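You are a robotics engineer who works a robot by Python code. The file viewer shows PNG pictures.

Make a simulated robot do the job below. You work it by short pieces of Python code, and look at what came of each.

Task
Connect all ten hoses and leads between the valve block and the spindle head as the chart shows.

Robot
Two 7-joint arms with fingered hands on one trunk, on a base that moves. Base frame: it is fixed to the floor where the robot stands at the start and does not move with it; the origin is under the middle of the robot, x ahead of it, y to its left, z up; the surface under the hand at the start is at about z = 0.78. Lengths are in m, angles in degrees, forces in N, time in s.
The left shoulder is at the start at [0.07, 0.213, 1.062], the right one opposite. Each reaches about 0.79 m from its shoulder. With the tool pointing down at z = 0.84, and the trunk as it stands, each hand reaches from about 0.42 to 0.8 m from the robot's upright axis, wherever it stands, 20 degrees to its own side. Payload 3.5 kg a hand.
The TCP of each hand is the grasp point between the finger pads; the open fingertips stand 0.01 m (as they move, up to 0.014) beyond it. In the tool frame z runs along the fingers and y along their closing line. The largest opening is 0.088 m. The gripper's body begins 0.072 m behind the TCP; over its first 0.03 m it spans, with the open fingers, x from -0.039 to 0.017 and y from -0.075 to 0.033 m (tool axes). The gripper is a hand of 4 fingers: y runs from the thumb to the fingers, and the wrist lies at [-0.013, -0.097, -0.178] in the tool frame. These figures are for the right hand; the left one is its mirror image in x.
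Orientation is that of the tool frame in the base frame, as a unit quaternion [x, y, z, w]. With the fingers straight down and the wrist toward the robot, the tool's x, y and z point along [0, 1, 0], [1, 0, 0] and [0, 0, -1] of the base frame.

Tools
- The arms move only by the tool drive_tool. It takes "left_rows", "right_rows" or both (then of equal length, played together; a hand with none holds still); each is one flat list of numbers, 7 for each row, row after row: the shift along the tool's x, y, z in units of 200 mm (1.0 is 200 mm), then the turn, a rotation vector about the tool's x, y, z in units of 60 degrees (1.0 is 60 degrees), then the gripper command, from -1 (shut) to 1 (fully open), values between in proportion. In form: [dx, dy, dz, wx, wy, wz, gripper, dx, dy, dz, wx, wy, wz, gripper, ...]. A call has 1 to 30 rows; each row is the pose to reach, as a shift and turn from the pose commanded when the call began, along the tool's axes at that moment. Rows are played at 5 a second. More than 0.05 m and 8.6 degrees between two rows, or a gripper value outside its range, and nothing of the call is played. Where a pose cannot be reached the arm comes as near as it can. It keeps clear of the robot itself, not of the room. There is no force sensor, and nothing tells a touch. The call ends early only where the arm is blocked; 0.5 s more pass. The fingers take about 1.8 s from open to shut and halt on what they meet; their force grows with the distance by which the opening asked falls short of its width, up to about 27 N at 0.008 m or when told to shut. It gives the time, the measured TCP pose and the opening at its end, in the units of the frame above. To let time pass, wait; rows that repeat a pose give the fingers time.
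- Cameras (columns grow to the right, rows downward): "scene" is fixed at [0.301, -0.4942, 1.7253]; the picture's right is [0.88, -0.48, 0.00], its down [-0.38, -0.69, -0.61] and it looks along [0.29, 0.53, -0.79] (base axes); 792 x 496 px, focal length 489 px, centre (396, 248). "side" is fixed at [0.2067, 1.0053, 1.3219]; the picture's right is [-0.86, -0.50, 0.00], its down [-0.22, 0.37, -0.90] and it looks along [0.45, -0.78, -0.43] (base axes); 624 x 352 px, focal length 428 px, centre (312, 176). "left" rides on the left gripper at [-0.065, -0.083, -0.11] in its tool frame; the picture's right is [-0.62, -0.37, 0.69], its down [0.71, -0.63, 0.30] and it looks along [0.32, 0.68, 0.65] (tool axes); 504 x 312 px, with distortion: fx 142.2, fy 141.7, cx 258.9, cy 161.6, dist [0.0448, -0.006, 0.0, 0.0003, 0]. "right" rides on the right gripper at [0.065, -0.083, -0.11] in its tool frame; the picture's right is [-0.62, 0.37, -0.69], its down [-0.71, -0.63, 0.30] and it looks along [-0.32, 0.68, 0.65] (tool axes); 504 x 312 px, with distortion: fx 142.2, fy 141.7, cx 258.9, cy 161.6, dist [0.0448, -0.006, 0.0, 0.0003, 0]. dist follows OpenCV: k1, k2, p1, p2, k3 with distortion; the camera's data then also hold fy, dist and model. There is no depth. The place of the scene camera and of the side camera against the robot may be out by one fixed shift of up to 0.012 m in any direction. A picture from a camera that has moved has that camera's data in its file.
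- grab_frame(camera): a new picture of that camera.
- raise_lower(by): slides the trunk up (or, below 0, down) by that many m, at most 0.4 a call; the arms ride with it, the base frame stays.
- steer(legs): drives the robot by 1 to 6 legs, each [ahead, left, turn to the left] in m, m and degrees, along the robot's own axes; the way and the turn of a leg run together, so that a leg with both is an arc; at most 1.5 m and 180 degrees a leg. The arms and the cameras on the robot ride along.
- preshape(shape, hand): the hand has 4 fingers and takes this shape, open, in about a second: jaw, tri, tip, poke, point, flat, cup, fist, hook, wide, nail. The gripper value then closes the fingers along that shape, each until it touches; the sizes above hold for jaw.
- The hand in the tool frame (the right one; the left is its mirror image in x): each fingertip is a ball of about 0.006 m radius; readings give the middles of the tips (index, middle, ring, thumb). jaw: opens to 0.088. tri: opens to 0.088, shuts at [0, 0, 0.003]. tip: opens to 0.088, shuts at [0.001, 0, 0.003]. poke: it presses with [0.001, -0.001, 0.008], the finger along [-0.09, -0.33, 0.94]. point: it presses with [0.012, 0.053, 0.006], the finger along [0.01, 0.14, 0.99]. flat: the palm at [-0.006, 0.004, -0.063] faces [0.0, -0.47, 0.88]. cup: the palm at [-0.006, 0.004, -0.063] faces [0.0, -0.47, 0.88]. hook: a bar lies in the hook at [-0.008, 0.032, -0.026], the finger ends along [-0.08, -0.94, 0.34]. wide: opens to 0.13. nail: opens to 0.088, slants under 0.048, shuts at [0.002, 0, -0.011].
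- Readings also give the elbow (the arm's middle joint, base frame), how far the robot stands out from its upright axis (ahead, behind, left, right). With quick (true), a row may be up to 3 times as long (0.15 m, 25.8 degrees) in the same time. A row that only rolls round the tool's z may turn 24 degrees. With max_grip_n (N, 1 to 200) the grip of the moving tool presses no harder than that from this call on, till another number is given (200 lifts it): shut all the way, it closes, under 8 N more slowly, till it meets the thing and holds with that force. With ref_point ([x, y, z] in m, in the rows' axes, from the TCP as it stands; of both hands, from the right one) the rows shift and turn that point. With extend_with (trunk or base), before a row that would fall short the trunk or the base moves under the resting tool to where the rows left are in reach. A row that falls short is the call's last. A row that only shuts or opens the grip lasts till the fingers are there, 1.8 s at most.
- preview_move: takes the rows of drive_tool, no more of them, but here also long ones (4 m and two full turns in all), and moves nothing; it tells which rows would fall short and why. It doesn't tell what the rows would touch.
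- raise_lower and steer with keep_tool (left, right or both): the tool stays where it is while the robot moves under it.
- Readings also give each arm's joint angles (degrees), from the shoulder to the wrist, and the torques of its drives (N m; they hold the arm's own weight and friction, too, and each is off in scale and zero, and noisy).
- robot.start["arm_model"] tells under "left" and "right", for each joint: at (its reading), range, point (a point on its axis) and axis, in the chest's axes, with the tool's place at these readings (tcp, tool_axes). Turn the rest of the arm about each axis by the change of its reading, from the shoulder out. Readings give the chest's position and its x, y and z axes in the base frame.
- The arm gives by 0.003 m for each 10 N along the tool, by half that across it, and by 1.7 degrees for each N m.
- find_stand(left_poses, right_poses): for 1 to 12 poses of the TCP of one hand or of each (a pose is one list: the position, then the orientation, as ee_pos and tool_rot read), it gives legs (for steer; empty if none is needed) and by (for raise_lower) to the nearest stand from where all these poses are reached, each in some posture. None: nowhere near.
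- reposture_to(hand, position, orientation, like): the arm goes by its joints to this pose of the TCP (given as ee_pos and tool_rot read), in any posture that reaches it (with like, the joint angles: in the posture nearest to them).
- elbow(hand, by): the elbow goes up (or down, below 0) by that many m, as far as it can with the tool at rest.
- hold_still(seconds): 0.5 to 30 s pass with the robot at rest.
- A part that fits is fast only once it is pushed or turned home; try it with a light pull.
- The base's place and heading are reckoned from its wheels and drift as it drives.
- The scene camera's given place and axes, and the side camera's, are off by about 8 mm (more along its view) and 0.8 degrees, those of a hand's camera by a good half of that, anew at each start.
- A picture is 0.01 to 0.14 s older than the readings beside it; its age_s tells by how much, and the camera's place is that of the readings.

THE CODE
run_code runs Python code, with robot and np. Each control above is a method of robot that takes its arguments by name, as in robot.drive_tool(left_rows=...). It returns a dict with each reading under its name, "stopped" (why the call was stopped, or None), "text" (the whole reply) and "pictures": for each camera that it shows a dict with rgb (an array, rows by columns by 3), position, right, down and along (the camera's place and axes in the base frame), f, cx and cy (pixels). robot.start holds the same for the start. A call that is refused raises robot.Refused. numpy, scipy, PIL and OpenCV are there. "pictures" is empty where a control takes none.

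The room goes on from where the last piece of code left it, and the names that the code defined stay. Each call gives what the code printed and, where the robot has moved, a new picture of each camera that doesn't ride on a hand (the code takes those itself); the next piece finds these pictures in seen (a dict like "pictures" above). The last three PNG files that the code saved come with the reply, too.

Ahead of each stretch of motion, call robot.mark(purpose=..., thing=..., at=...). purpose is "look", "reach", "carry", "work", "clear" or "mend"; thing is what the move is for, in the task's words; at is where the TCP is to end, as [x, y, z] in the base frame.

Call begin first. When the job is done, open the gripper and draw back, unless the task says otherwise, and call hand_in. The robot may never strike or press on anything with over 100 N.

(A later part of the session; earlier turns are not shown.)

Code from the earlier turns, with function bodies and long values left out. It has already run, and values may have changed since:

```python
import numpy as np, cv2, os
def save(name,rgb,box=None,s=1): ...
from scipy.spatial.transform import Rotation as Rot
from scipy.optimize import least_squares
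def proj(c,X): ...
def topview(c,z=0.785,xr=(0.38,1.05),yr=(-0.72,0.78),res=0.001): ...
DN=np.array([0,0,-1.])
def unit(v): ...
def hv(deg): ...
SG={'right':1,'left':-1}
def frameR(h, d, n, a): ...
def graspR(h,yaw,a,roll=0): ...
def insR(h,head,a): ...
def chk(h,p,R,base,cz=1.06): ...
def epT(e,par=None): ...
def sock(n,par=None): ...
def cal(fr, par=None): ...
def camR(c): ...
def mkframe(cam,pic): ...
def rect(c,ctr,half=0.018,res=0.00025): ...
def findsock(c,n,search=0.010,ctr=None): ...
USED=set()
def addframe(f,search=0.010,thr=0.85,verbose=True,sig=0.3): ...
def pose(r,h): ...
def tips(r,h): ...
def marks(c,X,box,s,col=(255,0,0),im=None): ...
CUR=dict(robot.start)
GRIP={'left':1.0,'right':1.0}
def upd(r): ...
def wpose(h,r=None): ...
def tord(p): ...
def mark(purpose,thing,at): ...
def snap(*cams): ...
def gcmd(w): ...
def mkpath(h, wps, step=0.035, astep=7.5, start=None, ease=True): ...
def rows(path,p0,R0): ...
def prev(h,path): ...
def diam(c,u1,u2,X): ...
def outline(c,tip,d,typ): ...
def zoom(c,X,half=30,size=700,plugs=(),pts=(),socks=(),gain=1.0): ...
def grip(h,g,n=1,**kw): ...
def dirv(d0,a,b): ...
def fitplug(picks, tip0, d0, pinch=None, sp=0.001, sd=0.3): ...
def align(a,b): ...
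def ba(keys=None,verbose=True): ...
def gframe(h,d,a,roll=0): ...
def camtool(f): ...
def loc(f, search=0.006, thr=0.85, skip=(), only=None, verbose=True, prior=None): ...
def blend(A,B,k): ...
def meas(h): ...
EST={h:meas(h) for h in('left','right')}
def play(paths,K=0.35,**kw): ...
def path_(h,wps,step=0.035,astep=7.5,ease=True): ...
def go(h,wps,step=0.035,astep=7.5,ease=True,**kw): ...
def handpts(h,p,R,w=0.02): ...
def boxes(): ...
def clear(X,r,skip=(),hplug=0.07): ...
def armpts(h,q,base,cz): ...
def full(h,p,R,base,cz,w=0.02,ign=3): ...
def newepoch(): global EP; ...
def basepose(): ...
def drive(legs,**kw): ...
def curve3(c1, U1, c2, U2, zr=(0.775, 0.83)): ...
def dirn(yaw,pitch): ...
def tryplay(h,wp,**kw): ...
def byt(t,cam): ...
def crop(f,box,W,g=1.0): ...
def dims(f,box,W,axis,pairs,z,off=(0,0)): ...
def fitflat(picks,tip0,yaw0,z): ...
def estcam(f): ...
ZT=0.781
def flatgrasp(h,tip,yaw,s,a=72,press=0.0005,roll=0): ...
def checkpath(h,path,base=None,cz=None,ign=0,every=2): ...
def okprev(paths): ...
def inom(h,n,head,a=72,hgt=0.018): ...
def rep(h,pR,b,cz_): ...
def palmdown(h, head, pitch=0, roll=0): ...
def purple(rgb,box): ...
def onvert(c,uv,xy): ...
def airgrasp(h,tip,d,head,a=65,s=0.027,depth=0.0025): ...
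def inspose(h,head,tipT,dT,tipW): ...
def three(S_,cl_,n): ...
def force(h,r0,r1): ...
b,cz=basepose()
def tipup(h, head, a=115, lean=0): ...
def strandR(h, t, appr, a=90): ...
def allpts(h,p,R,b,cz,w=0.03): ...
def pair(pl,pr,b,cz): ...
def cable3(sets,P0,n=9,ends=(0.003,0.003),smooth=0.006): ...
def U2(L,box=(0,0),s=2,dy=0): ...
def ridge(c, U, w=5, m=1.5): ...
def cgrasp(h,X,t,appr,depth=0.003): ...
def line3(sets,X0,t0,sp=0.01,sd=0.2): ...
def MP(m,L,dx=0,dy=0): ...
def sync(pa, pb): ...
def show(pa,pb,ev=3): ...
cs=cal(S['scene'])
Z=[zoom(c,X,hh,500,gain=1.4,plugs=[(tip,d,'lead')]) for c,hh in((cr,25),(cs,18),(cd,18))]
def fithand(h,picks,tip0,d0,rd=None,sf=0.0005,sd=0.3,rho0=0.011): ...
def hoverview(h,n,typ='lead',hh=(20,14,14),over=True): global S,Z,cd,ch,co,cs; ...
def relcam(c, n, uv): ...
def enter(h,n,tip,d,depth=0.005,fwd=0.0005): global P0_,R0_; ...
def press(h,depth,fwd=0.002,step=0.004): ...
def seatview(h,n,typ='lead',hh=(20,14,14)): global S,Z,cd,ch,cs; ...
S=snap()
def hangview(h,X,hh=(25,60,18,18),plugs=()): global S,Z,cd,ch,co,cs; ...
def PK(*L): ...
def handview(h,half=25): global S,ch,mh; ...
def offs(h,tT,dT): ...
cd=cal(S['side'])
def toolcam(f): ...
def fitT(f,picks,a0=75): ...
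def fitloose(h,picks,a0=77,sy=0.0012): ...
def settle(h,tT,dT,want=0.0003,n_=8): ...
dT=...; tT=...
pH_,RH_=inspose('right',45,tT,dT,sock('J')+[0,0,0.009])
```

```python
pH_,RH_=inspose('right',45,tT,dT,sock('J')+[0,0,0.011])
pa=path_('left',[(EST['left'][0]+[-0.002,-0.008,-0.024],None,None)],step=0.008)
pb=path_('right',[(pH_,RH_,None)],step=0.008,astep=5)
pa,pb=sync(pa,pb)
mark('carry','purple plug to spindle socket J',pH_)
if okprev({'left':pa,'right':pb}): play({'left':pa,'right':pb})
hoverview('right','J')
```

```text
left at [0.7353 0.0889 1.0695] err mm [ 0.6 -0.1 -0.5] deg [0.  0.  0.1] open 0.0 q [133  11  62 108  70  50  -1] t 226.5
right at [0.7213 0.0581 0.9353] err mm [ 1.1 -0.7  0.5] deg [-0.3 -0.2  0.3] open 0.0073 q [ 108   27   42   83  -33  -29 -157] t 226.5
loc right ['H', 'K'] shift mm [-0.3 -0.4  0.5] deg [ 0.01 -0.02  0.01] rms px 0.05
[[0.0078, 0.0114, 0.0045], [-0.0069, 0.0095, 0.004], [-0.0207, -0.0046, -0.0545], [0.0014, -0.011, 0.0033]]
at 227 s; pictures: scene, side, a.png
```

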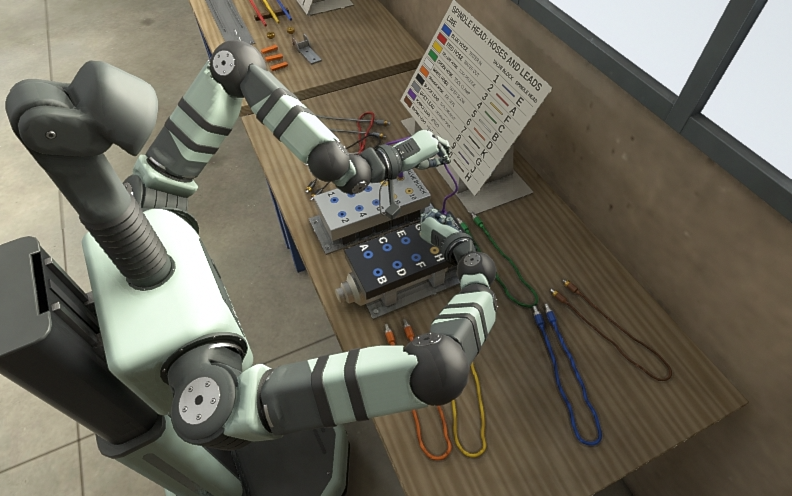

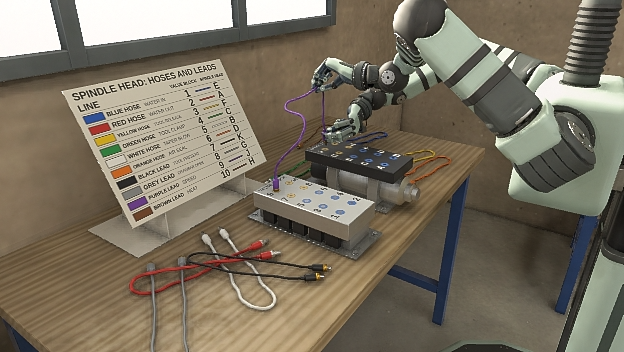

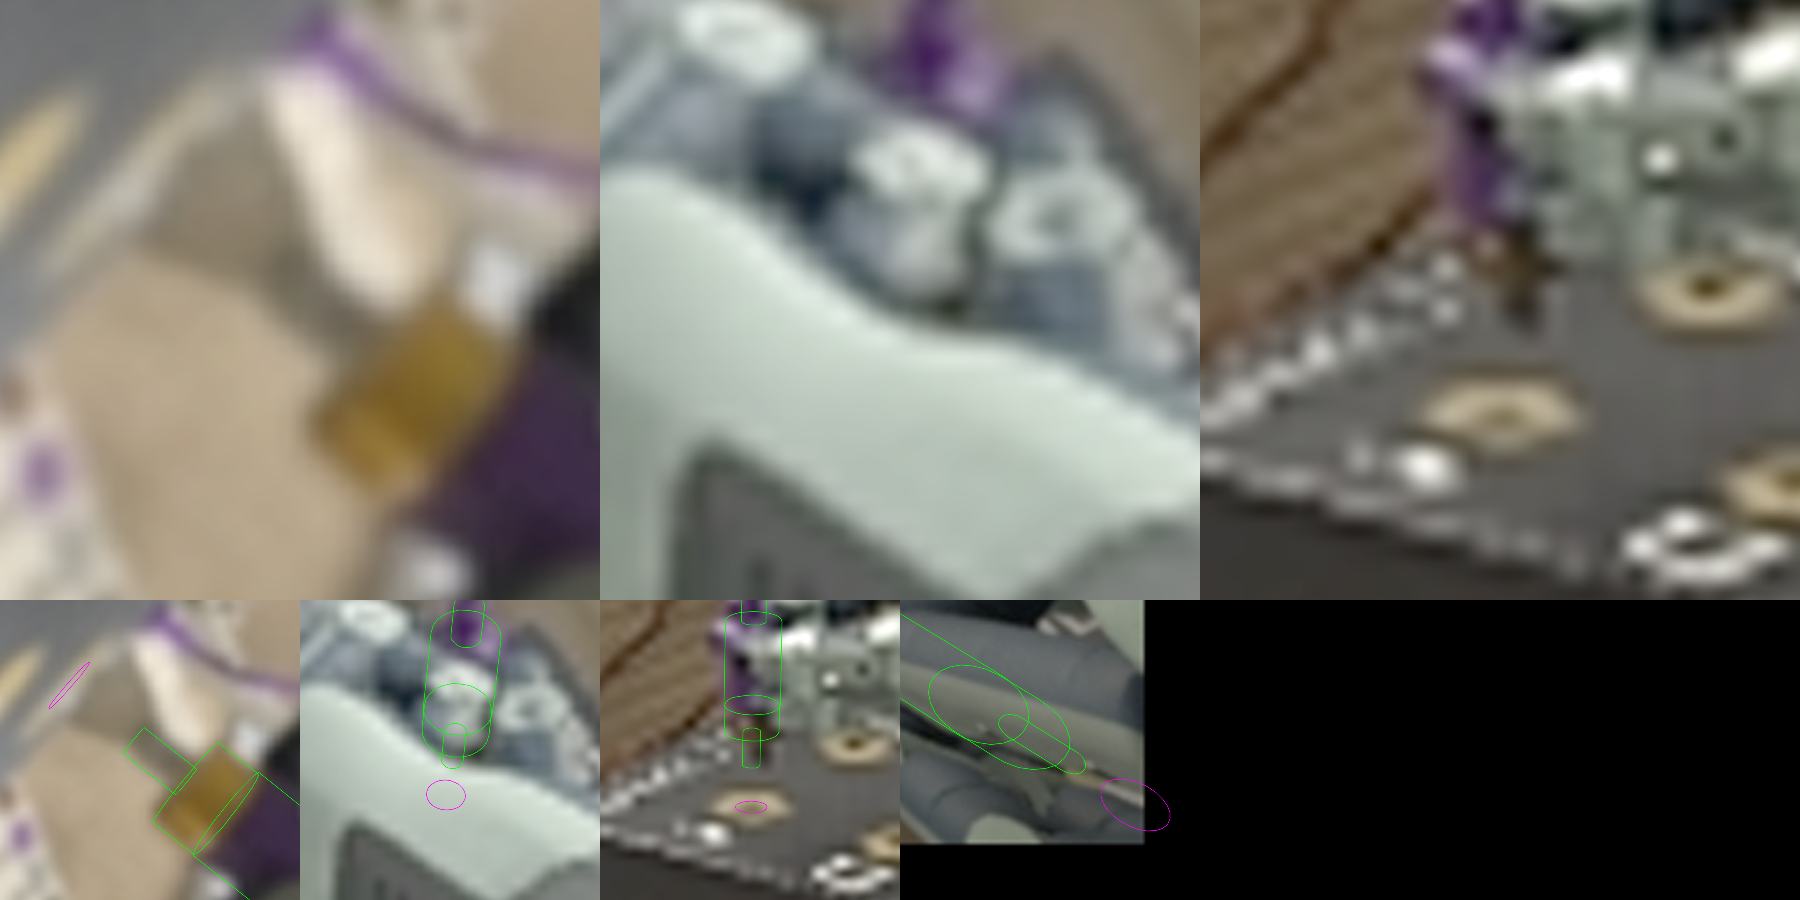

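```python
p,R=EST['right']
cd2=relcam(cd,'J',Z[2][1]((303,412))); cs2=cs
EST['right']=camtool(loc(S['right'],prior=EST['right'],thr=0.8,skip=('J',)))
tip,d,tT,dT=fithand('right',[(ch,0.016,Z[0][1]((460,432)),0.3),(ch,0.009,Z[0][1]((368,362)),0.4),(ch,0.0,Z[0][1]((268,280)),0.4),(cd2,None,Z[2][1]((322,315)),0.3),(cd2,None,Z[2][1]((315,255)),0.5),(cd2,None,Z[2][1]((297,180)),0.5),(cd2,None,Z[2][1]((288,20)),0.5),(cs,None,Z[1][1]((340,45)),0.6)],p+R@tT,R@dT)
print((tip-sock('J'))*1000); offs('right',tT,dT)
```

```text
loc right ['H', 'K'] shift mm [-0.3 -0.4  0.5] deg [ 0.01 -0.02  0.01] rms px 0.05
res [ 2.  -1.3 -0.7 -1.2 -0.6  1.4  0.3  0.9 -0.4  1.2  0.5 -0.7 -0.5  0.6] rho 0.0109 sd mm [0.3 1.  0.2] deg [1.2 2.2]
tipT [26.2 -0.1  8.7] a 80 side 1 tip [0.7221 0.0582 0.9079] d [-0.048 -0.086 -0.995]
[-0.4152 -1.9153 11.4916]
tips beyond the axis mm [-1.   1.1 -1. ] at s [18.7 33.3 25.6]
at 227 s; pictures: none, as the robot has not moved
```

```python
def enter(h,n,tip,d,depth=0.005,fwd=0.0,gn=8):
    global R0_,P0_
    p,R=EST[h]; Q=align(d,DN); Q=Rot.from_rotvec(0.7*Rot.from_matrix(Q).as_rotvec()).as_matrix(); R2=Q@R; tT_=R.T@(tip-p)
    P0_=sock(n)-R2@tT_; R0_=dict(CUR); f=unit(R2[:,2]*[1,1,0])
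    mark('work','plug into socket '+n,P0_-[0,0,0.009])
    go(h,[(P0_+[0,0,0.003],R2,None),(P0_-[0,0,depth]+fwd*f,R2,None)],step=0.0045,astep=3,ease=False,K=0,max_grip_n=gn)
    print('force',force(h,R0_,CUR),CUR[h+'_fingertips'])
def press(h,depth,fwd=0.001,step=0.004,gn=None):
    R=EST[h][1]; f=unit(R[:,2]*[1,1,0]); go(h,[(P0_-[0,0,depth]+fwd*f,R,None)],step=step,ease=False,K=0,**({'max_grip_n':gn} if gn else {}))
    print('force',force(h,R0_,CUR),'actual depth mm',((P0_-meas(h)[0])*1000).round(1),CUR[h+'_fingertips'])
enter('right','J',tip+[0,0.0003,0],d,depth=0.006); seatview('right','J')
```

```text
right at [0.7204 0.0598 0.9217] err mm [0.7 1.7 3.9] deg [ 0.2 -0.3  0.2] open 0.0071 q [ 103   27   42   82  -38  -28 -160] t 227.6
force (array([-0.5,  0.5, -5.3]), array([ 0.2, -0.3, -0. , -0.5,  0. , -0.1,  0. ])) [[0.0071, 0.0097, 0.0033], [-0.0071, 0.0102, 0.0033], [-0.0207, -0.0046, -0.0545], [-0.0007, -0.0098, 0.003]]
at 228 s; pictures: scene, side, a.png
```

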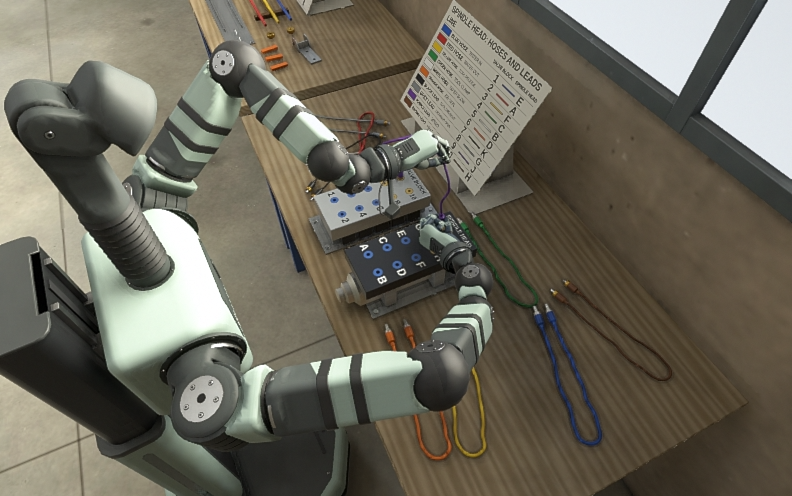

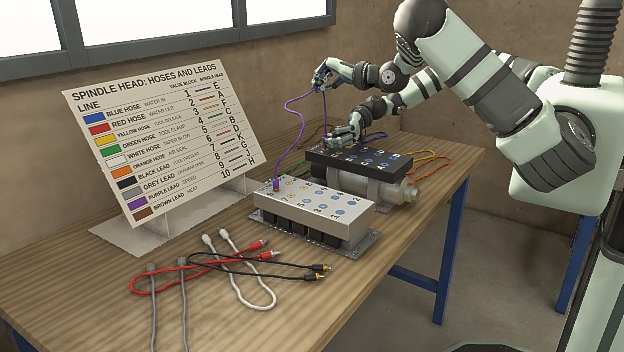

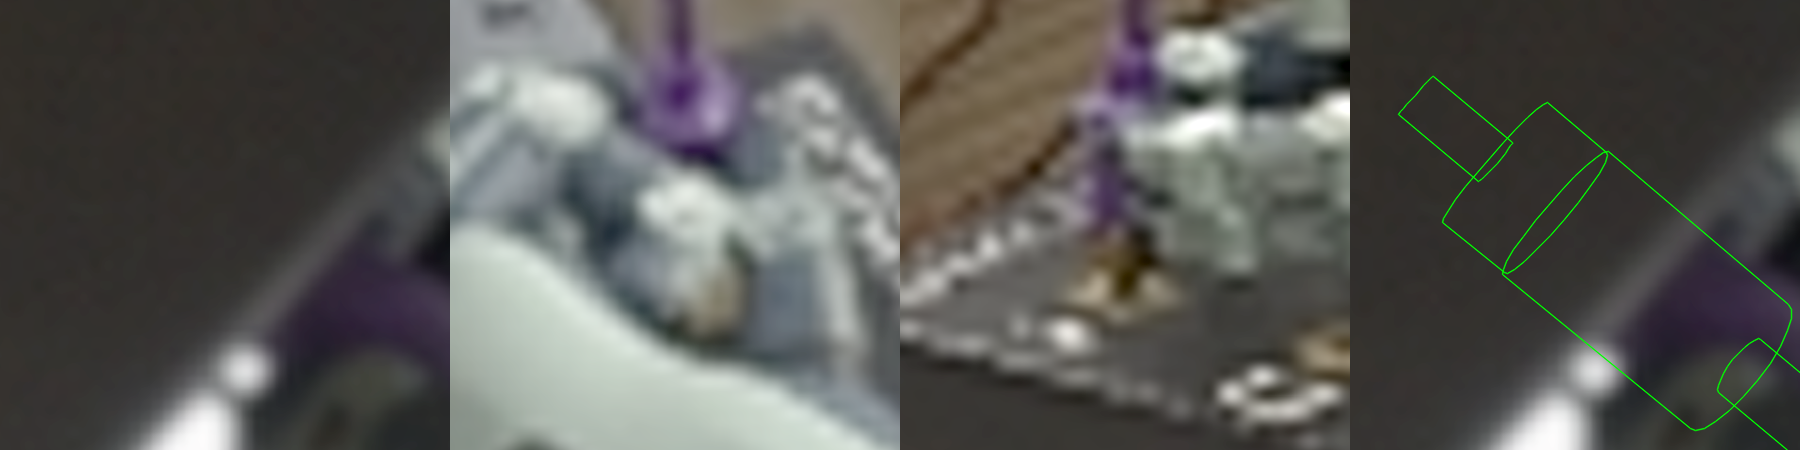

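```python
press('right',0.014,fwd=0.0,gn=18); seatview('right','J')
```

```text
right at [0.7202 0.0587 0.916 ] err mm [0.5 0.6 6.2] deg [ 0.5 -0.6  0.2] open 0.0066 q [ 102   27   42   81  -38  -28 -161] t 228.6
force (array([  0. ,   0.8, -11.4]), array([ 1.2, -0.3, -0.5,  0.3,  0.1,  0. ,  0. ])) actual depth mm [-0.5 -0.6  7.8] [[0.0058, 0.0093, 0.0034], [-0.0097, 0.009, 0.003], [-0.0207, -0.0046, -0.0545], [-0.0027, -0.0102, 0.0026]]
at 229 s; pictures: scene, side, a.png
```

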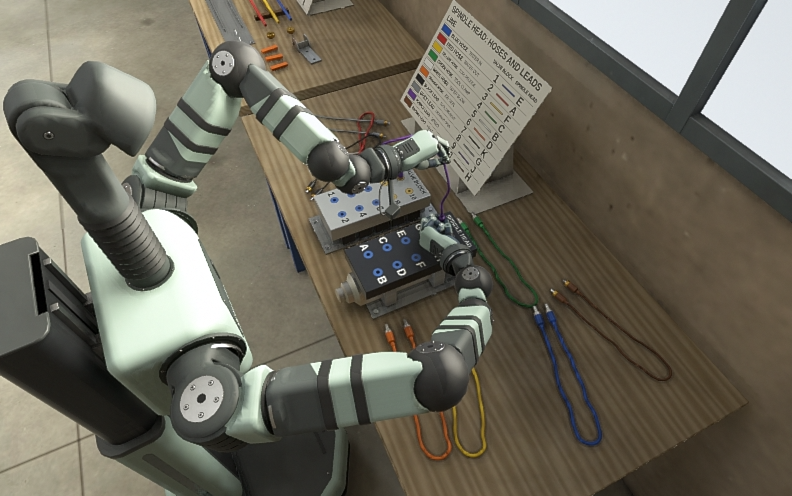

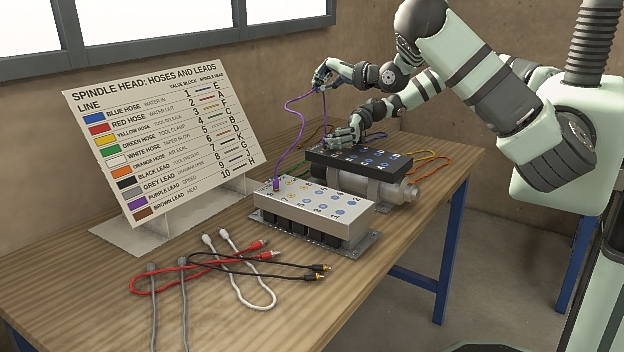

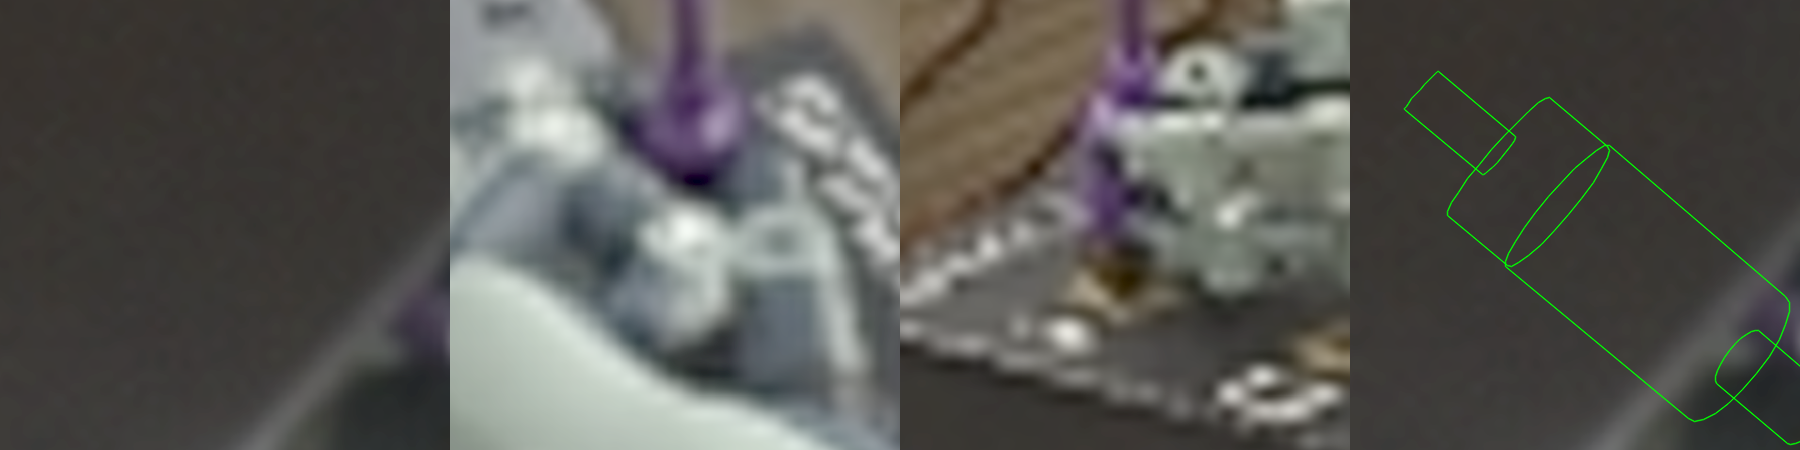

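```python
press('right',0.021,fwd=0.0)
S=snap(); cs=cal(S['scene']); cd=cal(S['side'])
def homeview(n,typ='lead',extra=()):
    home=[(sock(n)-[0,0,0.009 if typ=='lead' else 0.015],DN,typ)]; X=sock(n)+[0,0,0.015]
    CC=[(cal(S['scene']),16,1.7),(cal(S['side']),14,1.3)]+list(extra)
    save('a.png',np.hstack([zoom(c,X,k,450,gain=g,plugs=pl)[0] for c,k,g in CC for pl in ((),home)]))
homeview('J')
```

```text
right at [0.7207 0.0594 0.9122] err mm [1.  1.3 9.4] deg [ 0.7 -0.9  0.2] open 0.0061 q [ 101   27   42   80  -39  -28 -161] t 229.5
force (array([ -0.7,   0.2, -15.2]), array([ 1. , -0.3, -0.2, -0.1,  0.1, -0.1,  0. ])) actual depth mm [-1.  -1.3 11.6] [[0.0062, 0.0093, 0.0033], [-0.0086, 0.0093, 0.0026], [-0.0207, -0.0046, -0.0545], [-0.0027, -0.0102, 0.0026]]
at 229 s; pictures: scene, side, a.png
```

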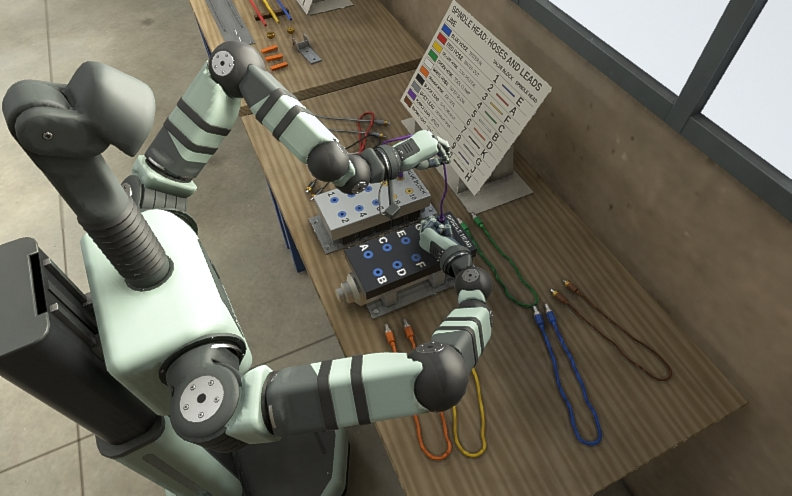

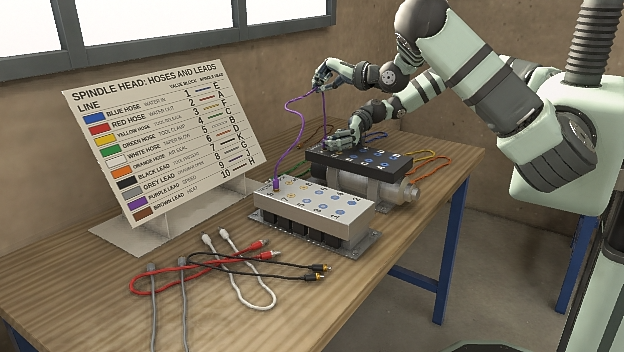

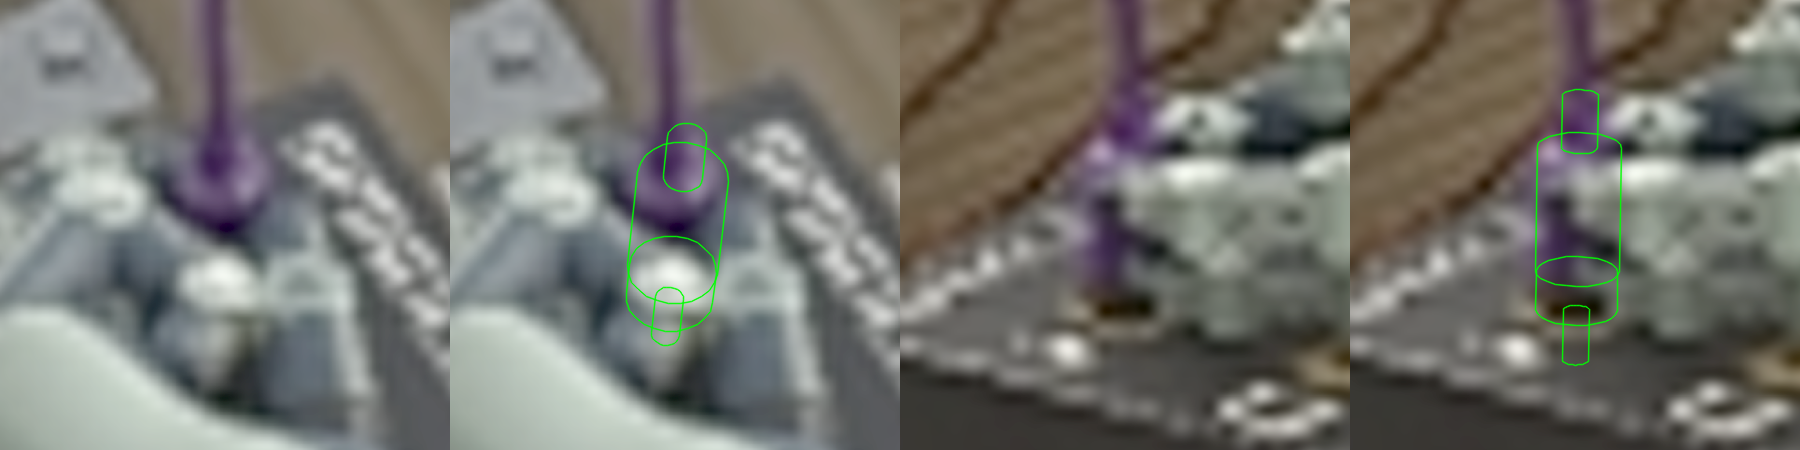

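```python
press('right',0.0065,fwd=0.0,step=0.005)
S=snap(); homeview('J')
```

```text
right at [0.7218 0.0573 0.9154] err mm [ 2.2 -0.8 -1.9] deg [-0.2  0.2  0. ] open 0.0057 q [ 103   27   42   82  -38  -28 -160] t 230.5
force (array([-3.1,  0.7,  2.1]), array([0.7, 0.1, 0. , 0.5, 0.1, 0. , 0.1])) actual depth mm [-2.2  0.8  8.4] [[0.0062, 0.0093, 0.0033], [-0.0078, 0.0085, 0.0023], [-0.0207, -0.0046, -0.0545], [0.0016, -0.0102, 0.0021]]
at 231 s; pictures: scene, side, a.png
```

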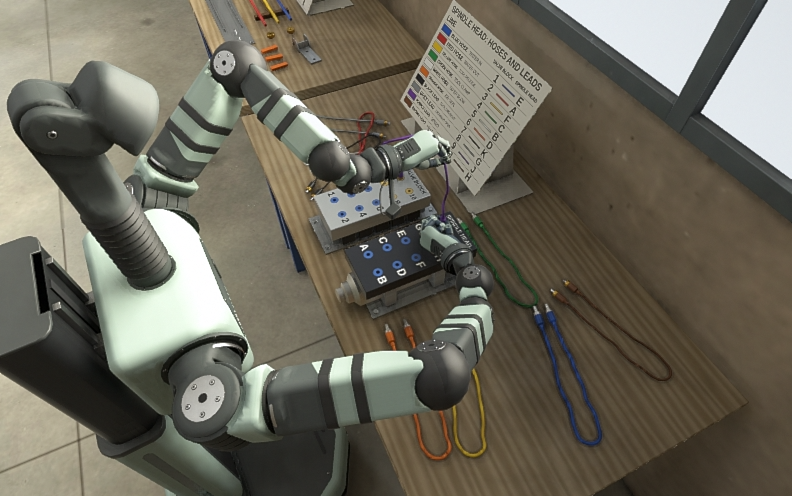

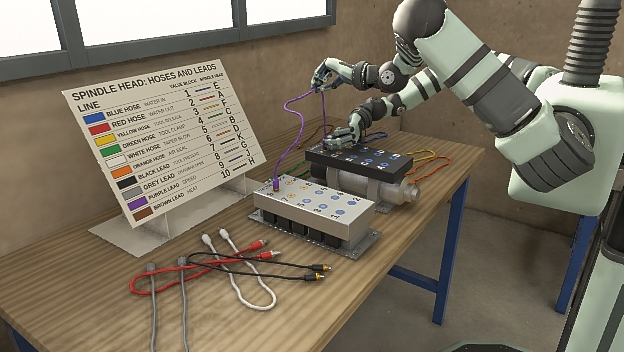

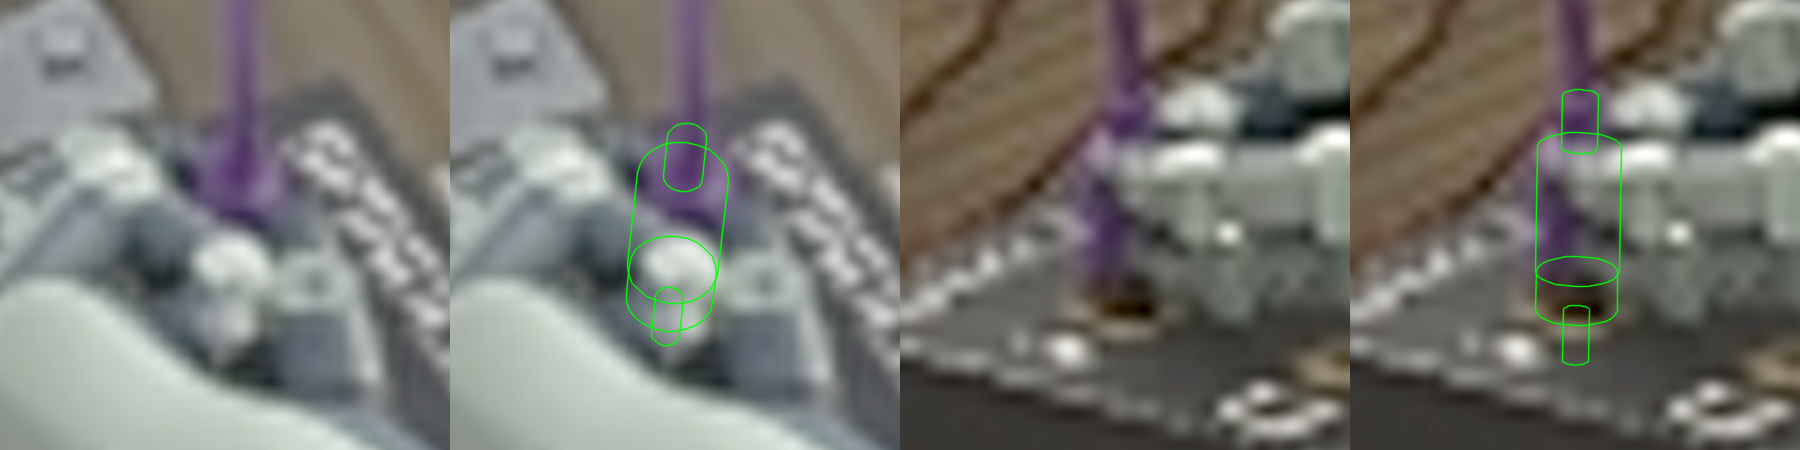

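```python
def boxf(h,path,T=6.5):
    # smooth a path over one swing of the hanging plug
    P=[(EST[h][0],EST[h][1],GRIP[h])]+list(path); k=int(np.ceil(T)); w=np.ones(k); w[[0,-1]]=1-(k-T)/2; w/=w.sum(); out=[]
    for i in range(1,len(P)+k-1):
        I=[min(max(i-j,0),len(P)-1) for j in range(k)]
        out.append((sum(wj*P[j][0] for wj,j in zip(w,I)),Rot.from_matrix(np.array([P[j][1] for j in I])).mean(w).as_matrix(),float(sum(wj*P[j][2] for wj,j in zip(w,I)))))
    return out
def hold(h,n): return [(EST[h][0],EST[h][1],GRIP[h])]*n
mark('clear','purple plug at spindle socket J',[0.65,-0.06,0.965])
grip('right',gcmd(0.034)); USED.add('J')
EST['right']=meas('right'); pR,RR=EST['right']; back=-unit(RR[:,2]*[1,1,0])
RK=insR('right',40,77)
pb=path_('right',[(pR+0.03*back+[0,0,0.012],RR,None),(np.array([0.645,-0.06,0.965]),RK,None)],step=0.022)
pL,RL=EST['left']; RL2=strandR('left',dirn(-100,0),dirn(-5,-55))
pa=hold('left',2)+path_('left',[(np.array([0.79,0.105,1.04]),blend((pL,RL),(pL,RL2),0.5)[1],None),(np.array([0.828,0.125,0.975]),RL2,None)],step=0.022)
checkpath('left',pa); checkpath('right',pb,ign=11); show(pa,pb)
if okprev({'left':pa,'right':pb}):
    mark('carry','slack of the purple lead, behind the blocks',pa[-1][0]); play({'left':pa,'right':pb})
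```

```text
right open 0.0342 tips [[0.0068, 0.023, 0.003], [0.0002, -0.0238, 0.0026]] t 232.2
left rows 11 min margin 17 ikerr 0.000 closest 0.024 ('idx1', 'chart', 10)
right rows 9 min margin 13 ikerr 0.000 closest 0.020 ('th3', 'spindle', 0)
0 [0.735 0.089 1.07 ] [0.714 0.053 0.921] d 0.155 L m20 e0.000 R m22 e0.000 gap 0.099 th1/ringA
3 [0.756 0.094 1.062] [0.68  0.013 0.941] d 0.165 L m27 e0.000 R m17 e0.000 gap 0.066 cam/knR
6 [0.801 0.11  1.028] [ 0.653 -0.038  0.959] d 0.220 L m43 e0.000 R m14 e0.000 gap 0.087 cam/ringA
9 [0.826 0.123 0.982] [ 0.645 -0.06   0.965] d 0.258 L m45 e0.000 R m14 e0.000 gap 0.108 cam/mid
10 [0.828 0.125 0.975] [ 0.645 -0.06   0.965] d 0.260 L m45 e0.000 R m14 e0.000 gap 0.110 cam/mid
left at [0.8274 0.1246 0.975 ] err mm [-0.6 -0.4  0. ] deg [0.1 0.1 0. ] open 0.0 q [121  22  49  90  22  32 -37] t 235.4
right at [ 0.646  -0.0607  0.9648] err mm [ 1.  -0.7 -0.2] deg [-0.  -0.  -0.2] open 0.0341 q [ 126   52   27  110  -32  -30 -166] t 235.4
at 235 s; pictures: scene, side
```

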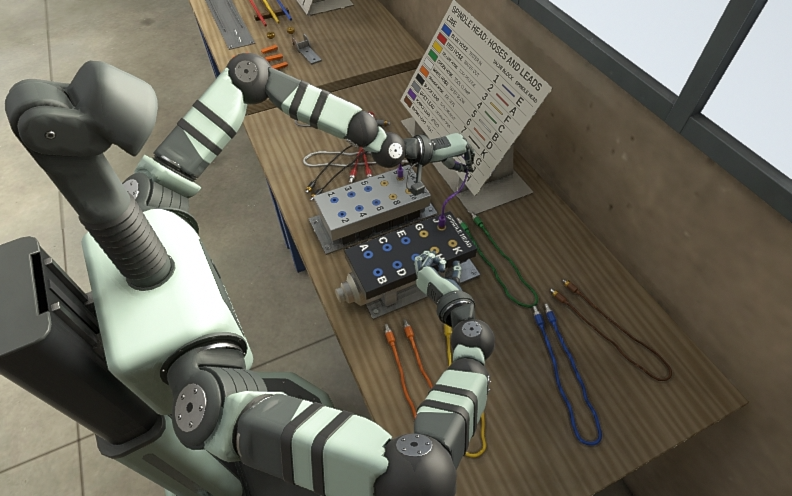

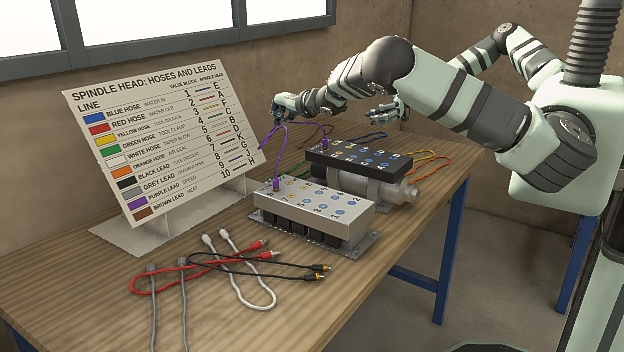

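```python
S=snap(); cs=cal(S['scene']); cd=cal(S['side']); X=np.array([0.53,0.40,0.788])
Z=[zoom(cs,X,22,700,gain=1.6),zoom(cd,X,32,700,gain=1.2)]
save('a.png',np.hstack([z[0] for z in Z]))
save('b.png',np.hstack([topview(cd,0.785,(0.42,0.95),(0.28,0.80),0.0007),topview(cs,0.785,(0.42,0.95),(0.28,0.80),0.0007)]))
```

```text
at 235 s; pictures: a.png, b.png
```

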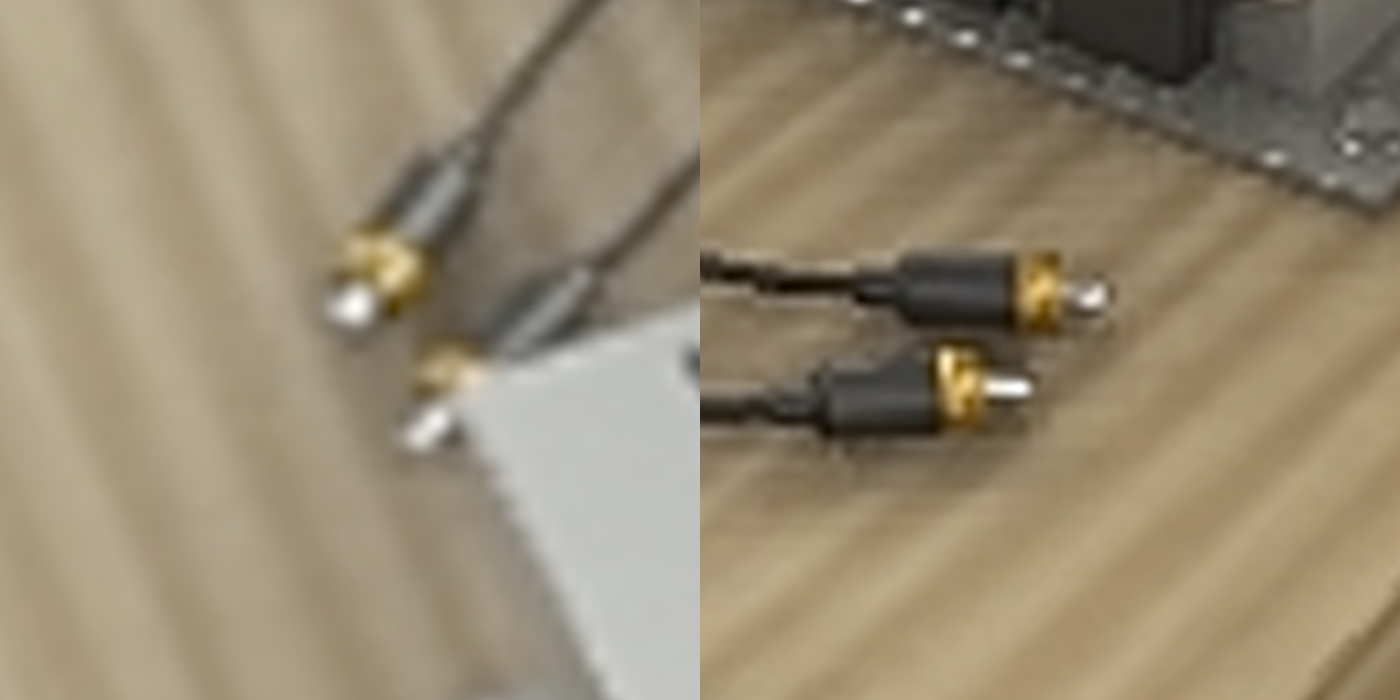

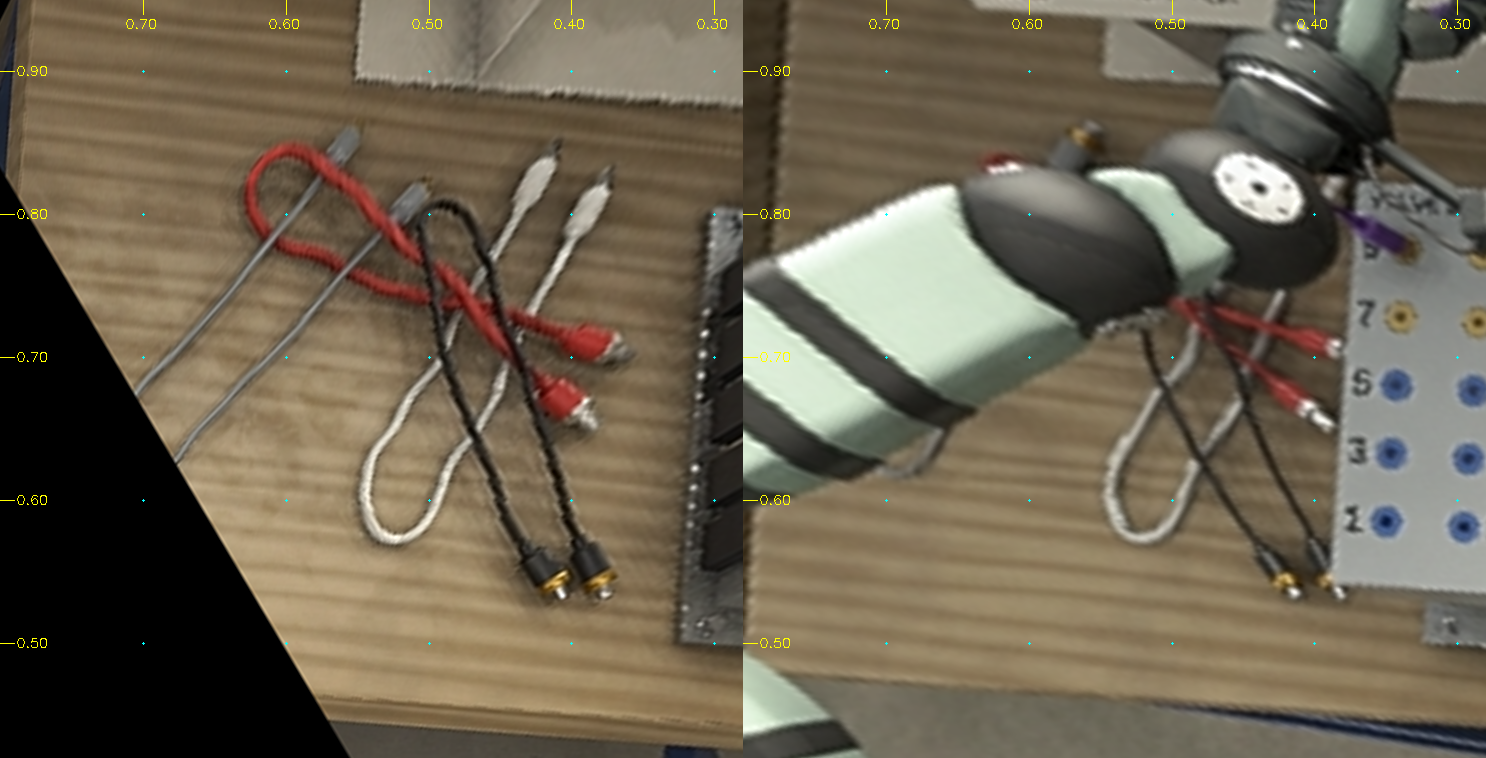

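```python
tb,yb=fitflat([(cd,0.0,Z[1][1]((415,298)),.5),(cd,0.016,Z[1][1]((318,293)),.4),(cd,0.038,Z[1][1]((197,290)),.6),(cs,0.0,Z[0][1]((405,445)),.6),(cs,0.038,Z[0][1]((578,278)),.7)],np.array([0.53,0.38]),-155,0.788)
to,yo=fitflat([(cd,0.0,Z[1][1]((335,388)),.5),(cd,0.016,Z[1][1]((240,393)),.4),(cd,0.038,Z[1][1]((122,402)),.6),(cs,0.0,Z[0][1]((335,322)),.6),(cs,0.016,Z[0][1]((402,248)),.6),(cs,0.038,Z[0][1]((460,162)),.7)],np.array([0.53,0.41]),-150,0.788)
def tablegrasp(h,tip,yaw,s=0.027,side=0.0,z=0.788):
    R=graspR(h,yaw,90); p=tip-s*hv(yaw)+side*R[:,1]; p[2]=z; return p,R
pg,Rg=tablegrasp('left',tb,yb,side=0.002); print(pg,full('left',pg,Rg,b,cz,w=0.024,ign=3), ZT)
mark('clear','purple lead',EST['left'][0]+[-0.04,0,0.06])
pL,RL=EST['left']
pa=path_('left',[(pL,RL,gcmd(0.03)),(pL-0.05*RL[:,2]+[0,0,0.015],RL,None),(np.array([0.70,0.27,1.04]),blend((pL,RL),(pg,Rg),0.45)[1],None),(pg+[0.01,0,0.12],Rg,gcmd(0.024)),(pg+[0,0,0.045],Rg,None)])
checkpath('left',pa)
if okprev({'left':pa}):
    play({'left':pa[:7]},K=0); mark('reach','black lead, first plug',pg); play({'left':pa[7:]})
```

```text
flat [   0.5304    0.3791 -154.0309] [-1.7 -0.1  0.2 -0.   0.4 -0.5  0.2 -0.5 -1.9  2.2]
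flat [   0.5302    0.4089 -144.3096] [-1.3 -0.2 -0.2 -0.2 -0.8 -0.5 -0.1  0.4 -1.9  1.6 -0.7  1.4]
[0.5556 0.3891 0.788 ] (array([ 2.2769,  1.3237,  0.5419,  1.7871,  0.675 , -0.4838, -2.1365]), np.float64(1.351414407450192e-16), np.float64(39.54381997910785), (np.float64(0.010000000000000035), 'th1', 'table')) 0.781
left rows 21 min margin 20 ikerr 0.000 closest 0.021 ('idx1', 'chart', 2)
left at [0.7747 0.1526 1.0345] err mm [ 0.4 -0.4 -1.1] deg [-0.  -0.  -0.1] open 0.0285 q [134  33  51 101  27  21 -42] t 239.0
left at [0.5549 0.3889 0.8325] err mm [-0.7 -0.2 -0.5] deg [-0.3  0.1  0. ] open 0.0229 q [ 145   76   25  104   45  -31 -120] t 242.9
at 243 s; pictures: scene, side
```

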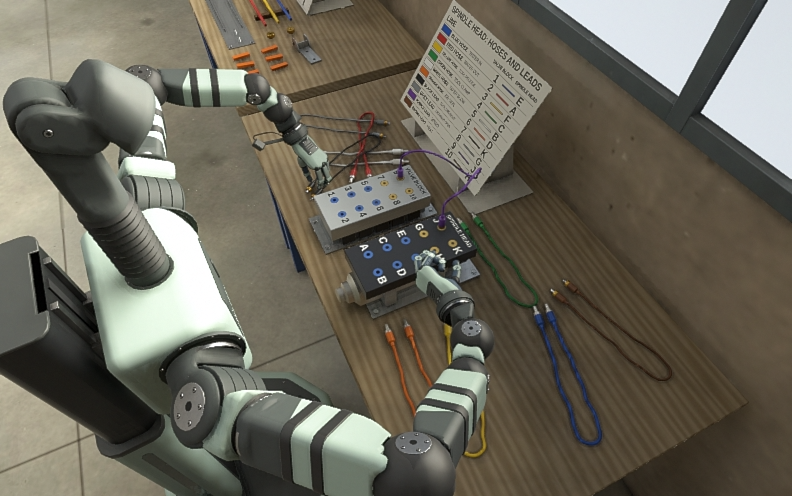

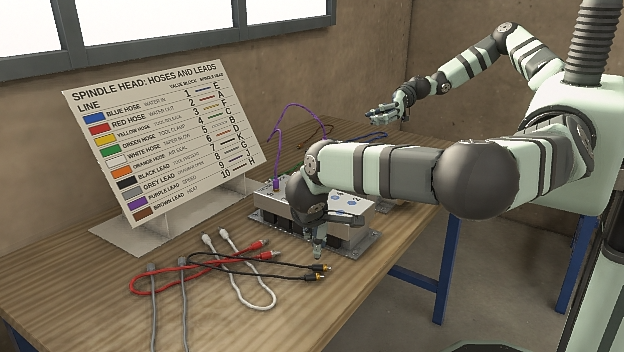

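```python
def tableview(h,tip,yaw,typ='lead',half=28):
    global S,ch,mh
    S=snap(); ch=estcam(S[h]); X=tip-0.024*hv(yaw); im,mh=zoom(ch,X,half,700,gain=1.4)
    save('a.png',np.hstack([im,zoom(ch,X,half,700,gain=1.4,plugs=[(tip,hv(yaw),typ)])[0]]))
tableview('left',tb,yb)
```

```text
at 243 s; pictures: a.png
```

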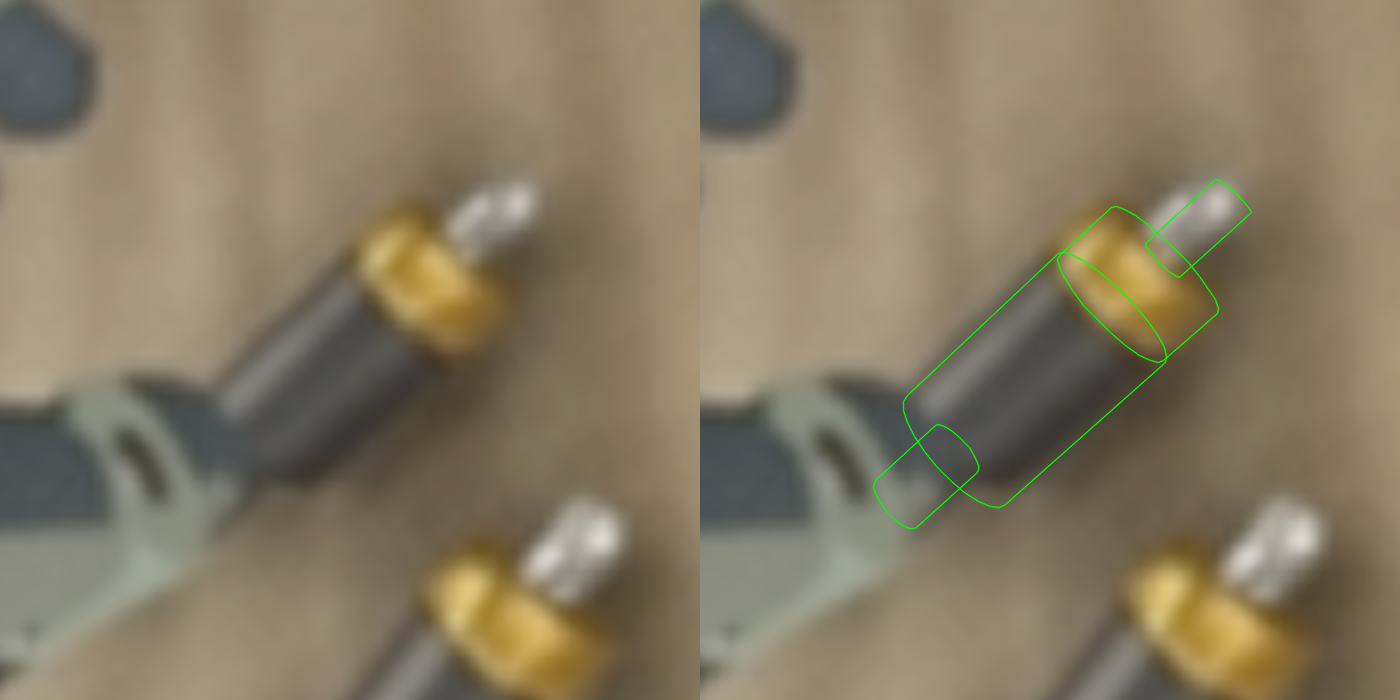

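```python
tb,yb=fitflat([(ch,0.0,mh((528,192)),.5),(ch,0.016,mh((405,300)),.4),(ch,0.038,mh((255,440)),.7)],tb,yb,0.788)
pg,Rg=tablegrasp('left',tb,yb,side=0.0015)
r0=dict(CUR); go('left',[(pg+[0,0,0.012],Rg,None),(pg,Rg,None)],step=0.014,K=0); print(force('left',r0,CUR))
grip('left',-1,n=2,max_grip_n=12); print(CUR['left_fingertips']); handview('left')
```

```text
flat [   0.5307    0.3784 -154.3896] [ 0.  -0.2  0.2  0.1 -0.5  0.1]
left at [0.557  0.3871 0.7897] err mm [ 1.2 -1.6  1.7] deg [-0.2 -0.2  0.2] open 0.023 q [ 134   75   27  103   37  -29 -122] t 244.4
(array([-0.6,  0.9, -3.6]), array([ 0.6,  2.5, -0.5, -0.2, -0.1, -0.1, -0.1]))
left open 0.0038 tips [[-0.0074, 0.0059, 0.0039], [-0.0002, -0.0164, 0.0038]] t 245.3
[[-0.0074, 0.0059, 0.0039], [0.007, 0.0068, 0.0045], [0.0206, -0.0061, -0.0464], [-0.0002, -0.0164, 0.0038]]
at 245 s; pictures: scene, side, a.png
```

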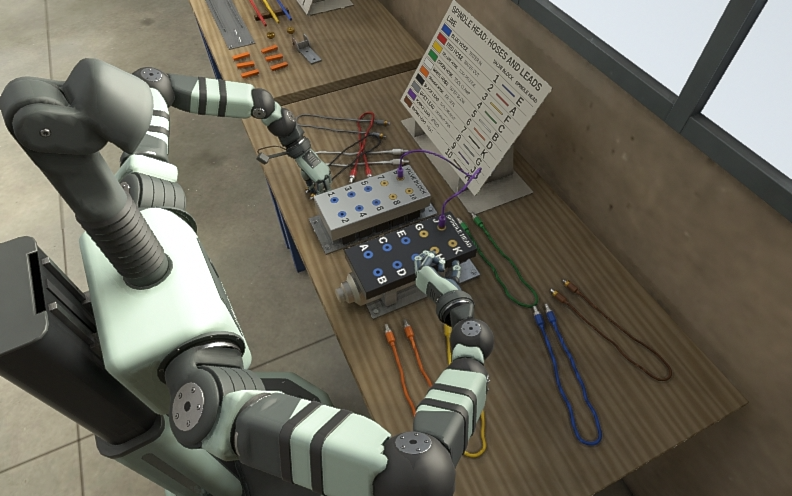

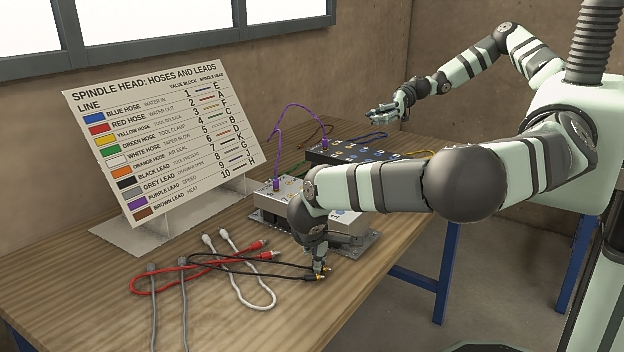

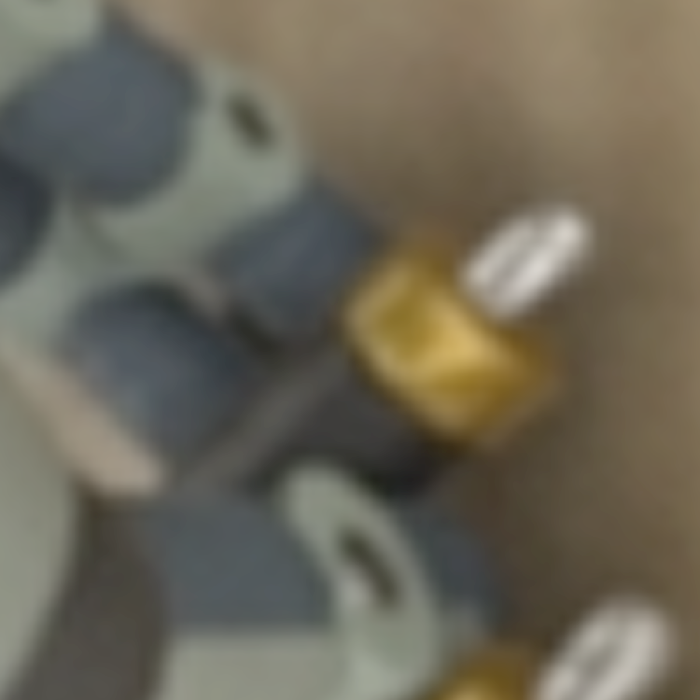

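```python
tT,dT=fitT(S['left'],[(0.016,mh((418,378)),.5),(0.009,mh((485,305)),.5),(0.0,mh((578,220)),.6)],90)
EST['left']=meas('left'); p0,R0=EST['left']
for hd in (-40,-55,-70):
    RU=tipup('left',hd,92)
    for p in ([0.58,0.42,1.32],[0.62,0.25,1.47],[0.715,0.012,1.44]):
        q,e,m=chk('left',np.array(p),RU,b,cz); print(hd,p,'m%d e%.3f'%(m,e),np.degrees(q).round())
```

```text
res [-0.2  0.5  0.2  0.2 -0.9  0.1  0.5 -0.4  0.5] tipT [-26.5  -5.9   3.6] a 91 side -2 beyond [-0.   0.3 -0.2] s [19.5 33.9 25.9]
-40 [0.58, 0.42, 1.32] m12 e0.000 [143.  83. 105. 109.  71.   8.  23.]
-40 [0.62, 0.25, 1.47] m8 e0.000 [162.  40.  86.  80.  72.   8.  38.]
-40 [0.715, 0.012, 1.44] m19 e0.000 [151.  -1.  80.  51.  63.  14.  49.]
-55 [0.58, 0.42, 1.32] m20 e0.000 [139.  85. 105.  99.  63. -11.  11.]
-55 [0.62, 0.25, 1.47] m14 e0.000 [156.  46.  93.  77.  64.  -4.  26.]
-55 [0.715, 0.012, 1.44] m24 e0.000 [146.  10.  87.  59.  52.   9.  40.]
-70 [0.58, 0.42, 1.32] m24 e0.000 [140.  82. 100.  86.  60. -30.   1.]
-70 [0.62, 0.25, 1.47] m17 e0.000 [152.  47.  92.  69.  57. -21.  18.]
-70 [0.715, 0.012, 1.44] m28 e0.000 [141.  16.  88.  59.  41.  -4.  32.]
at 245 s; pictures: none, as the robot has not moved
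```

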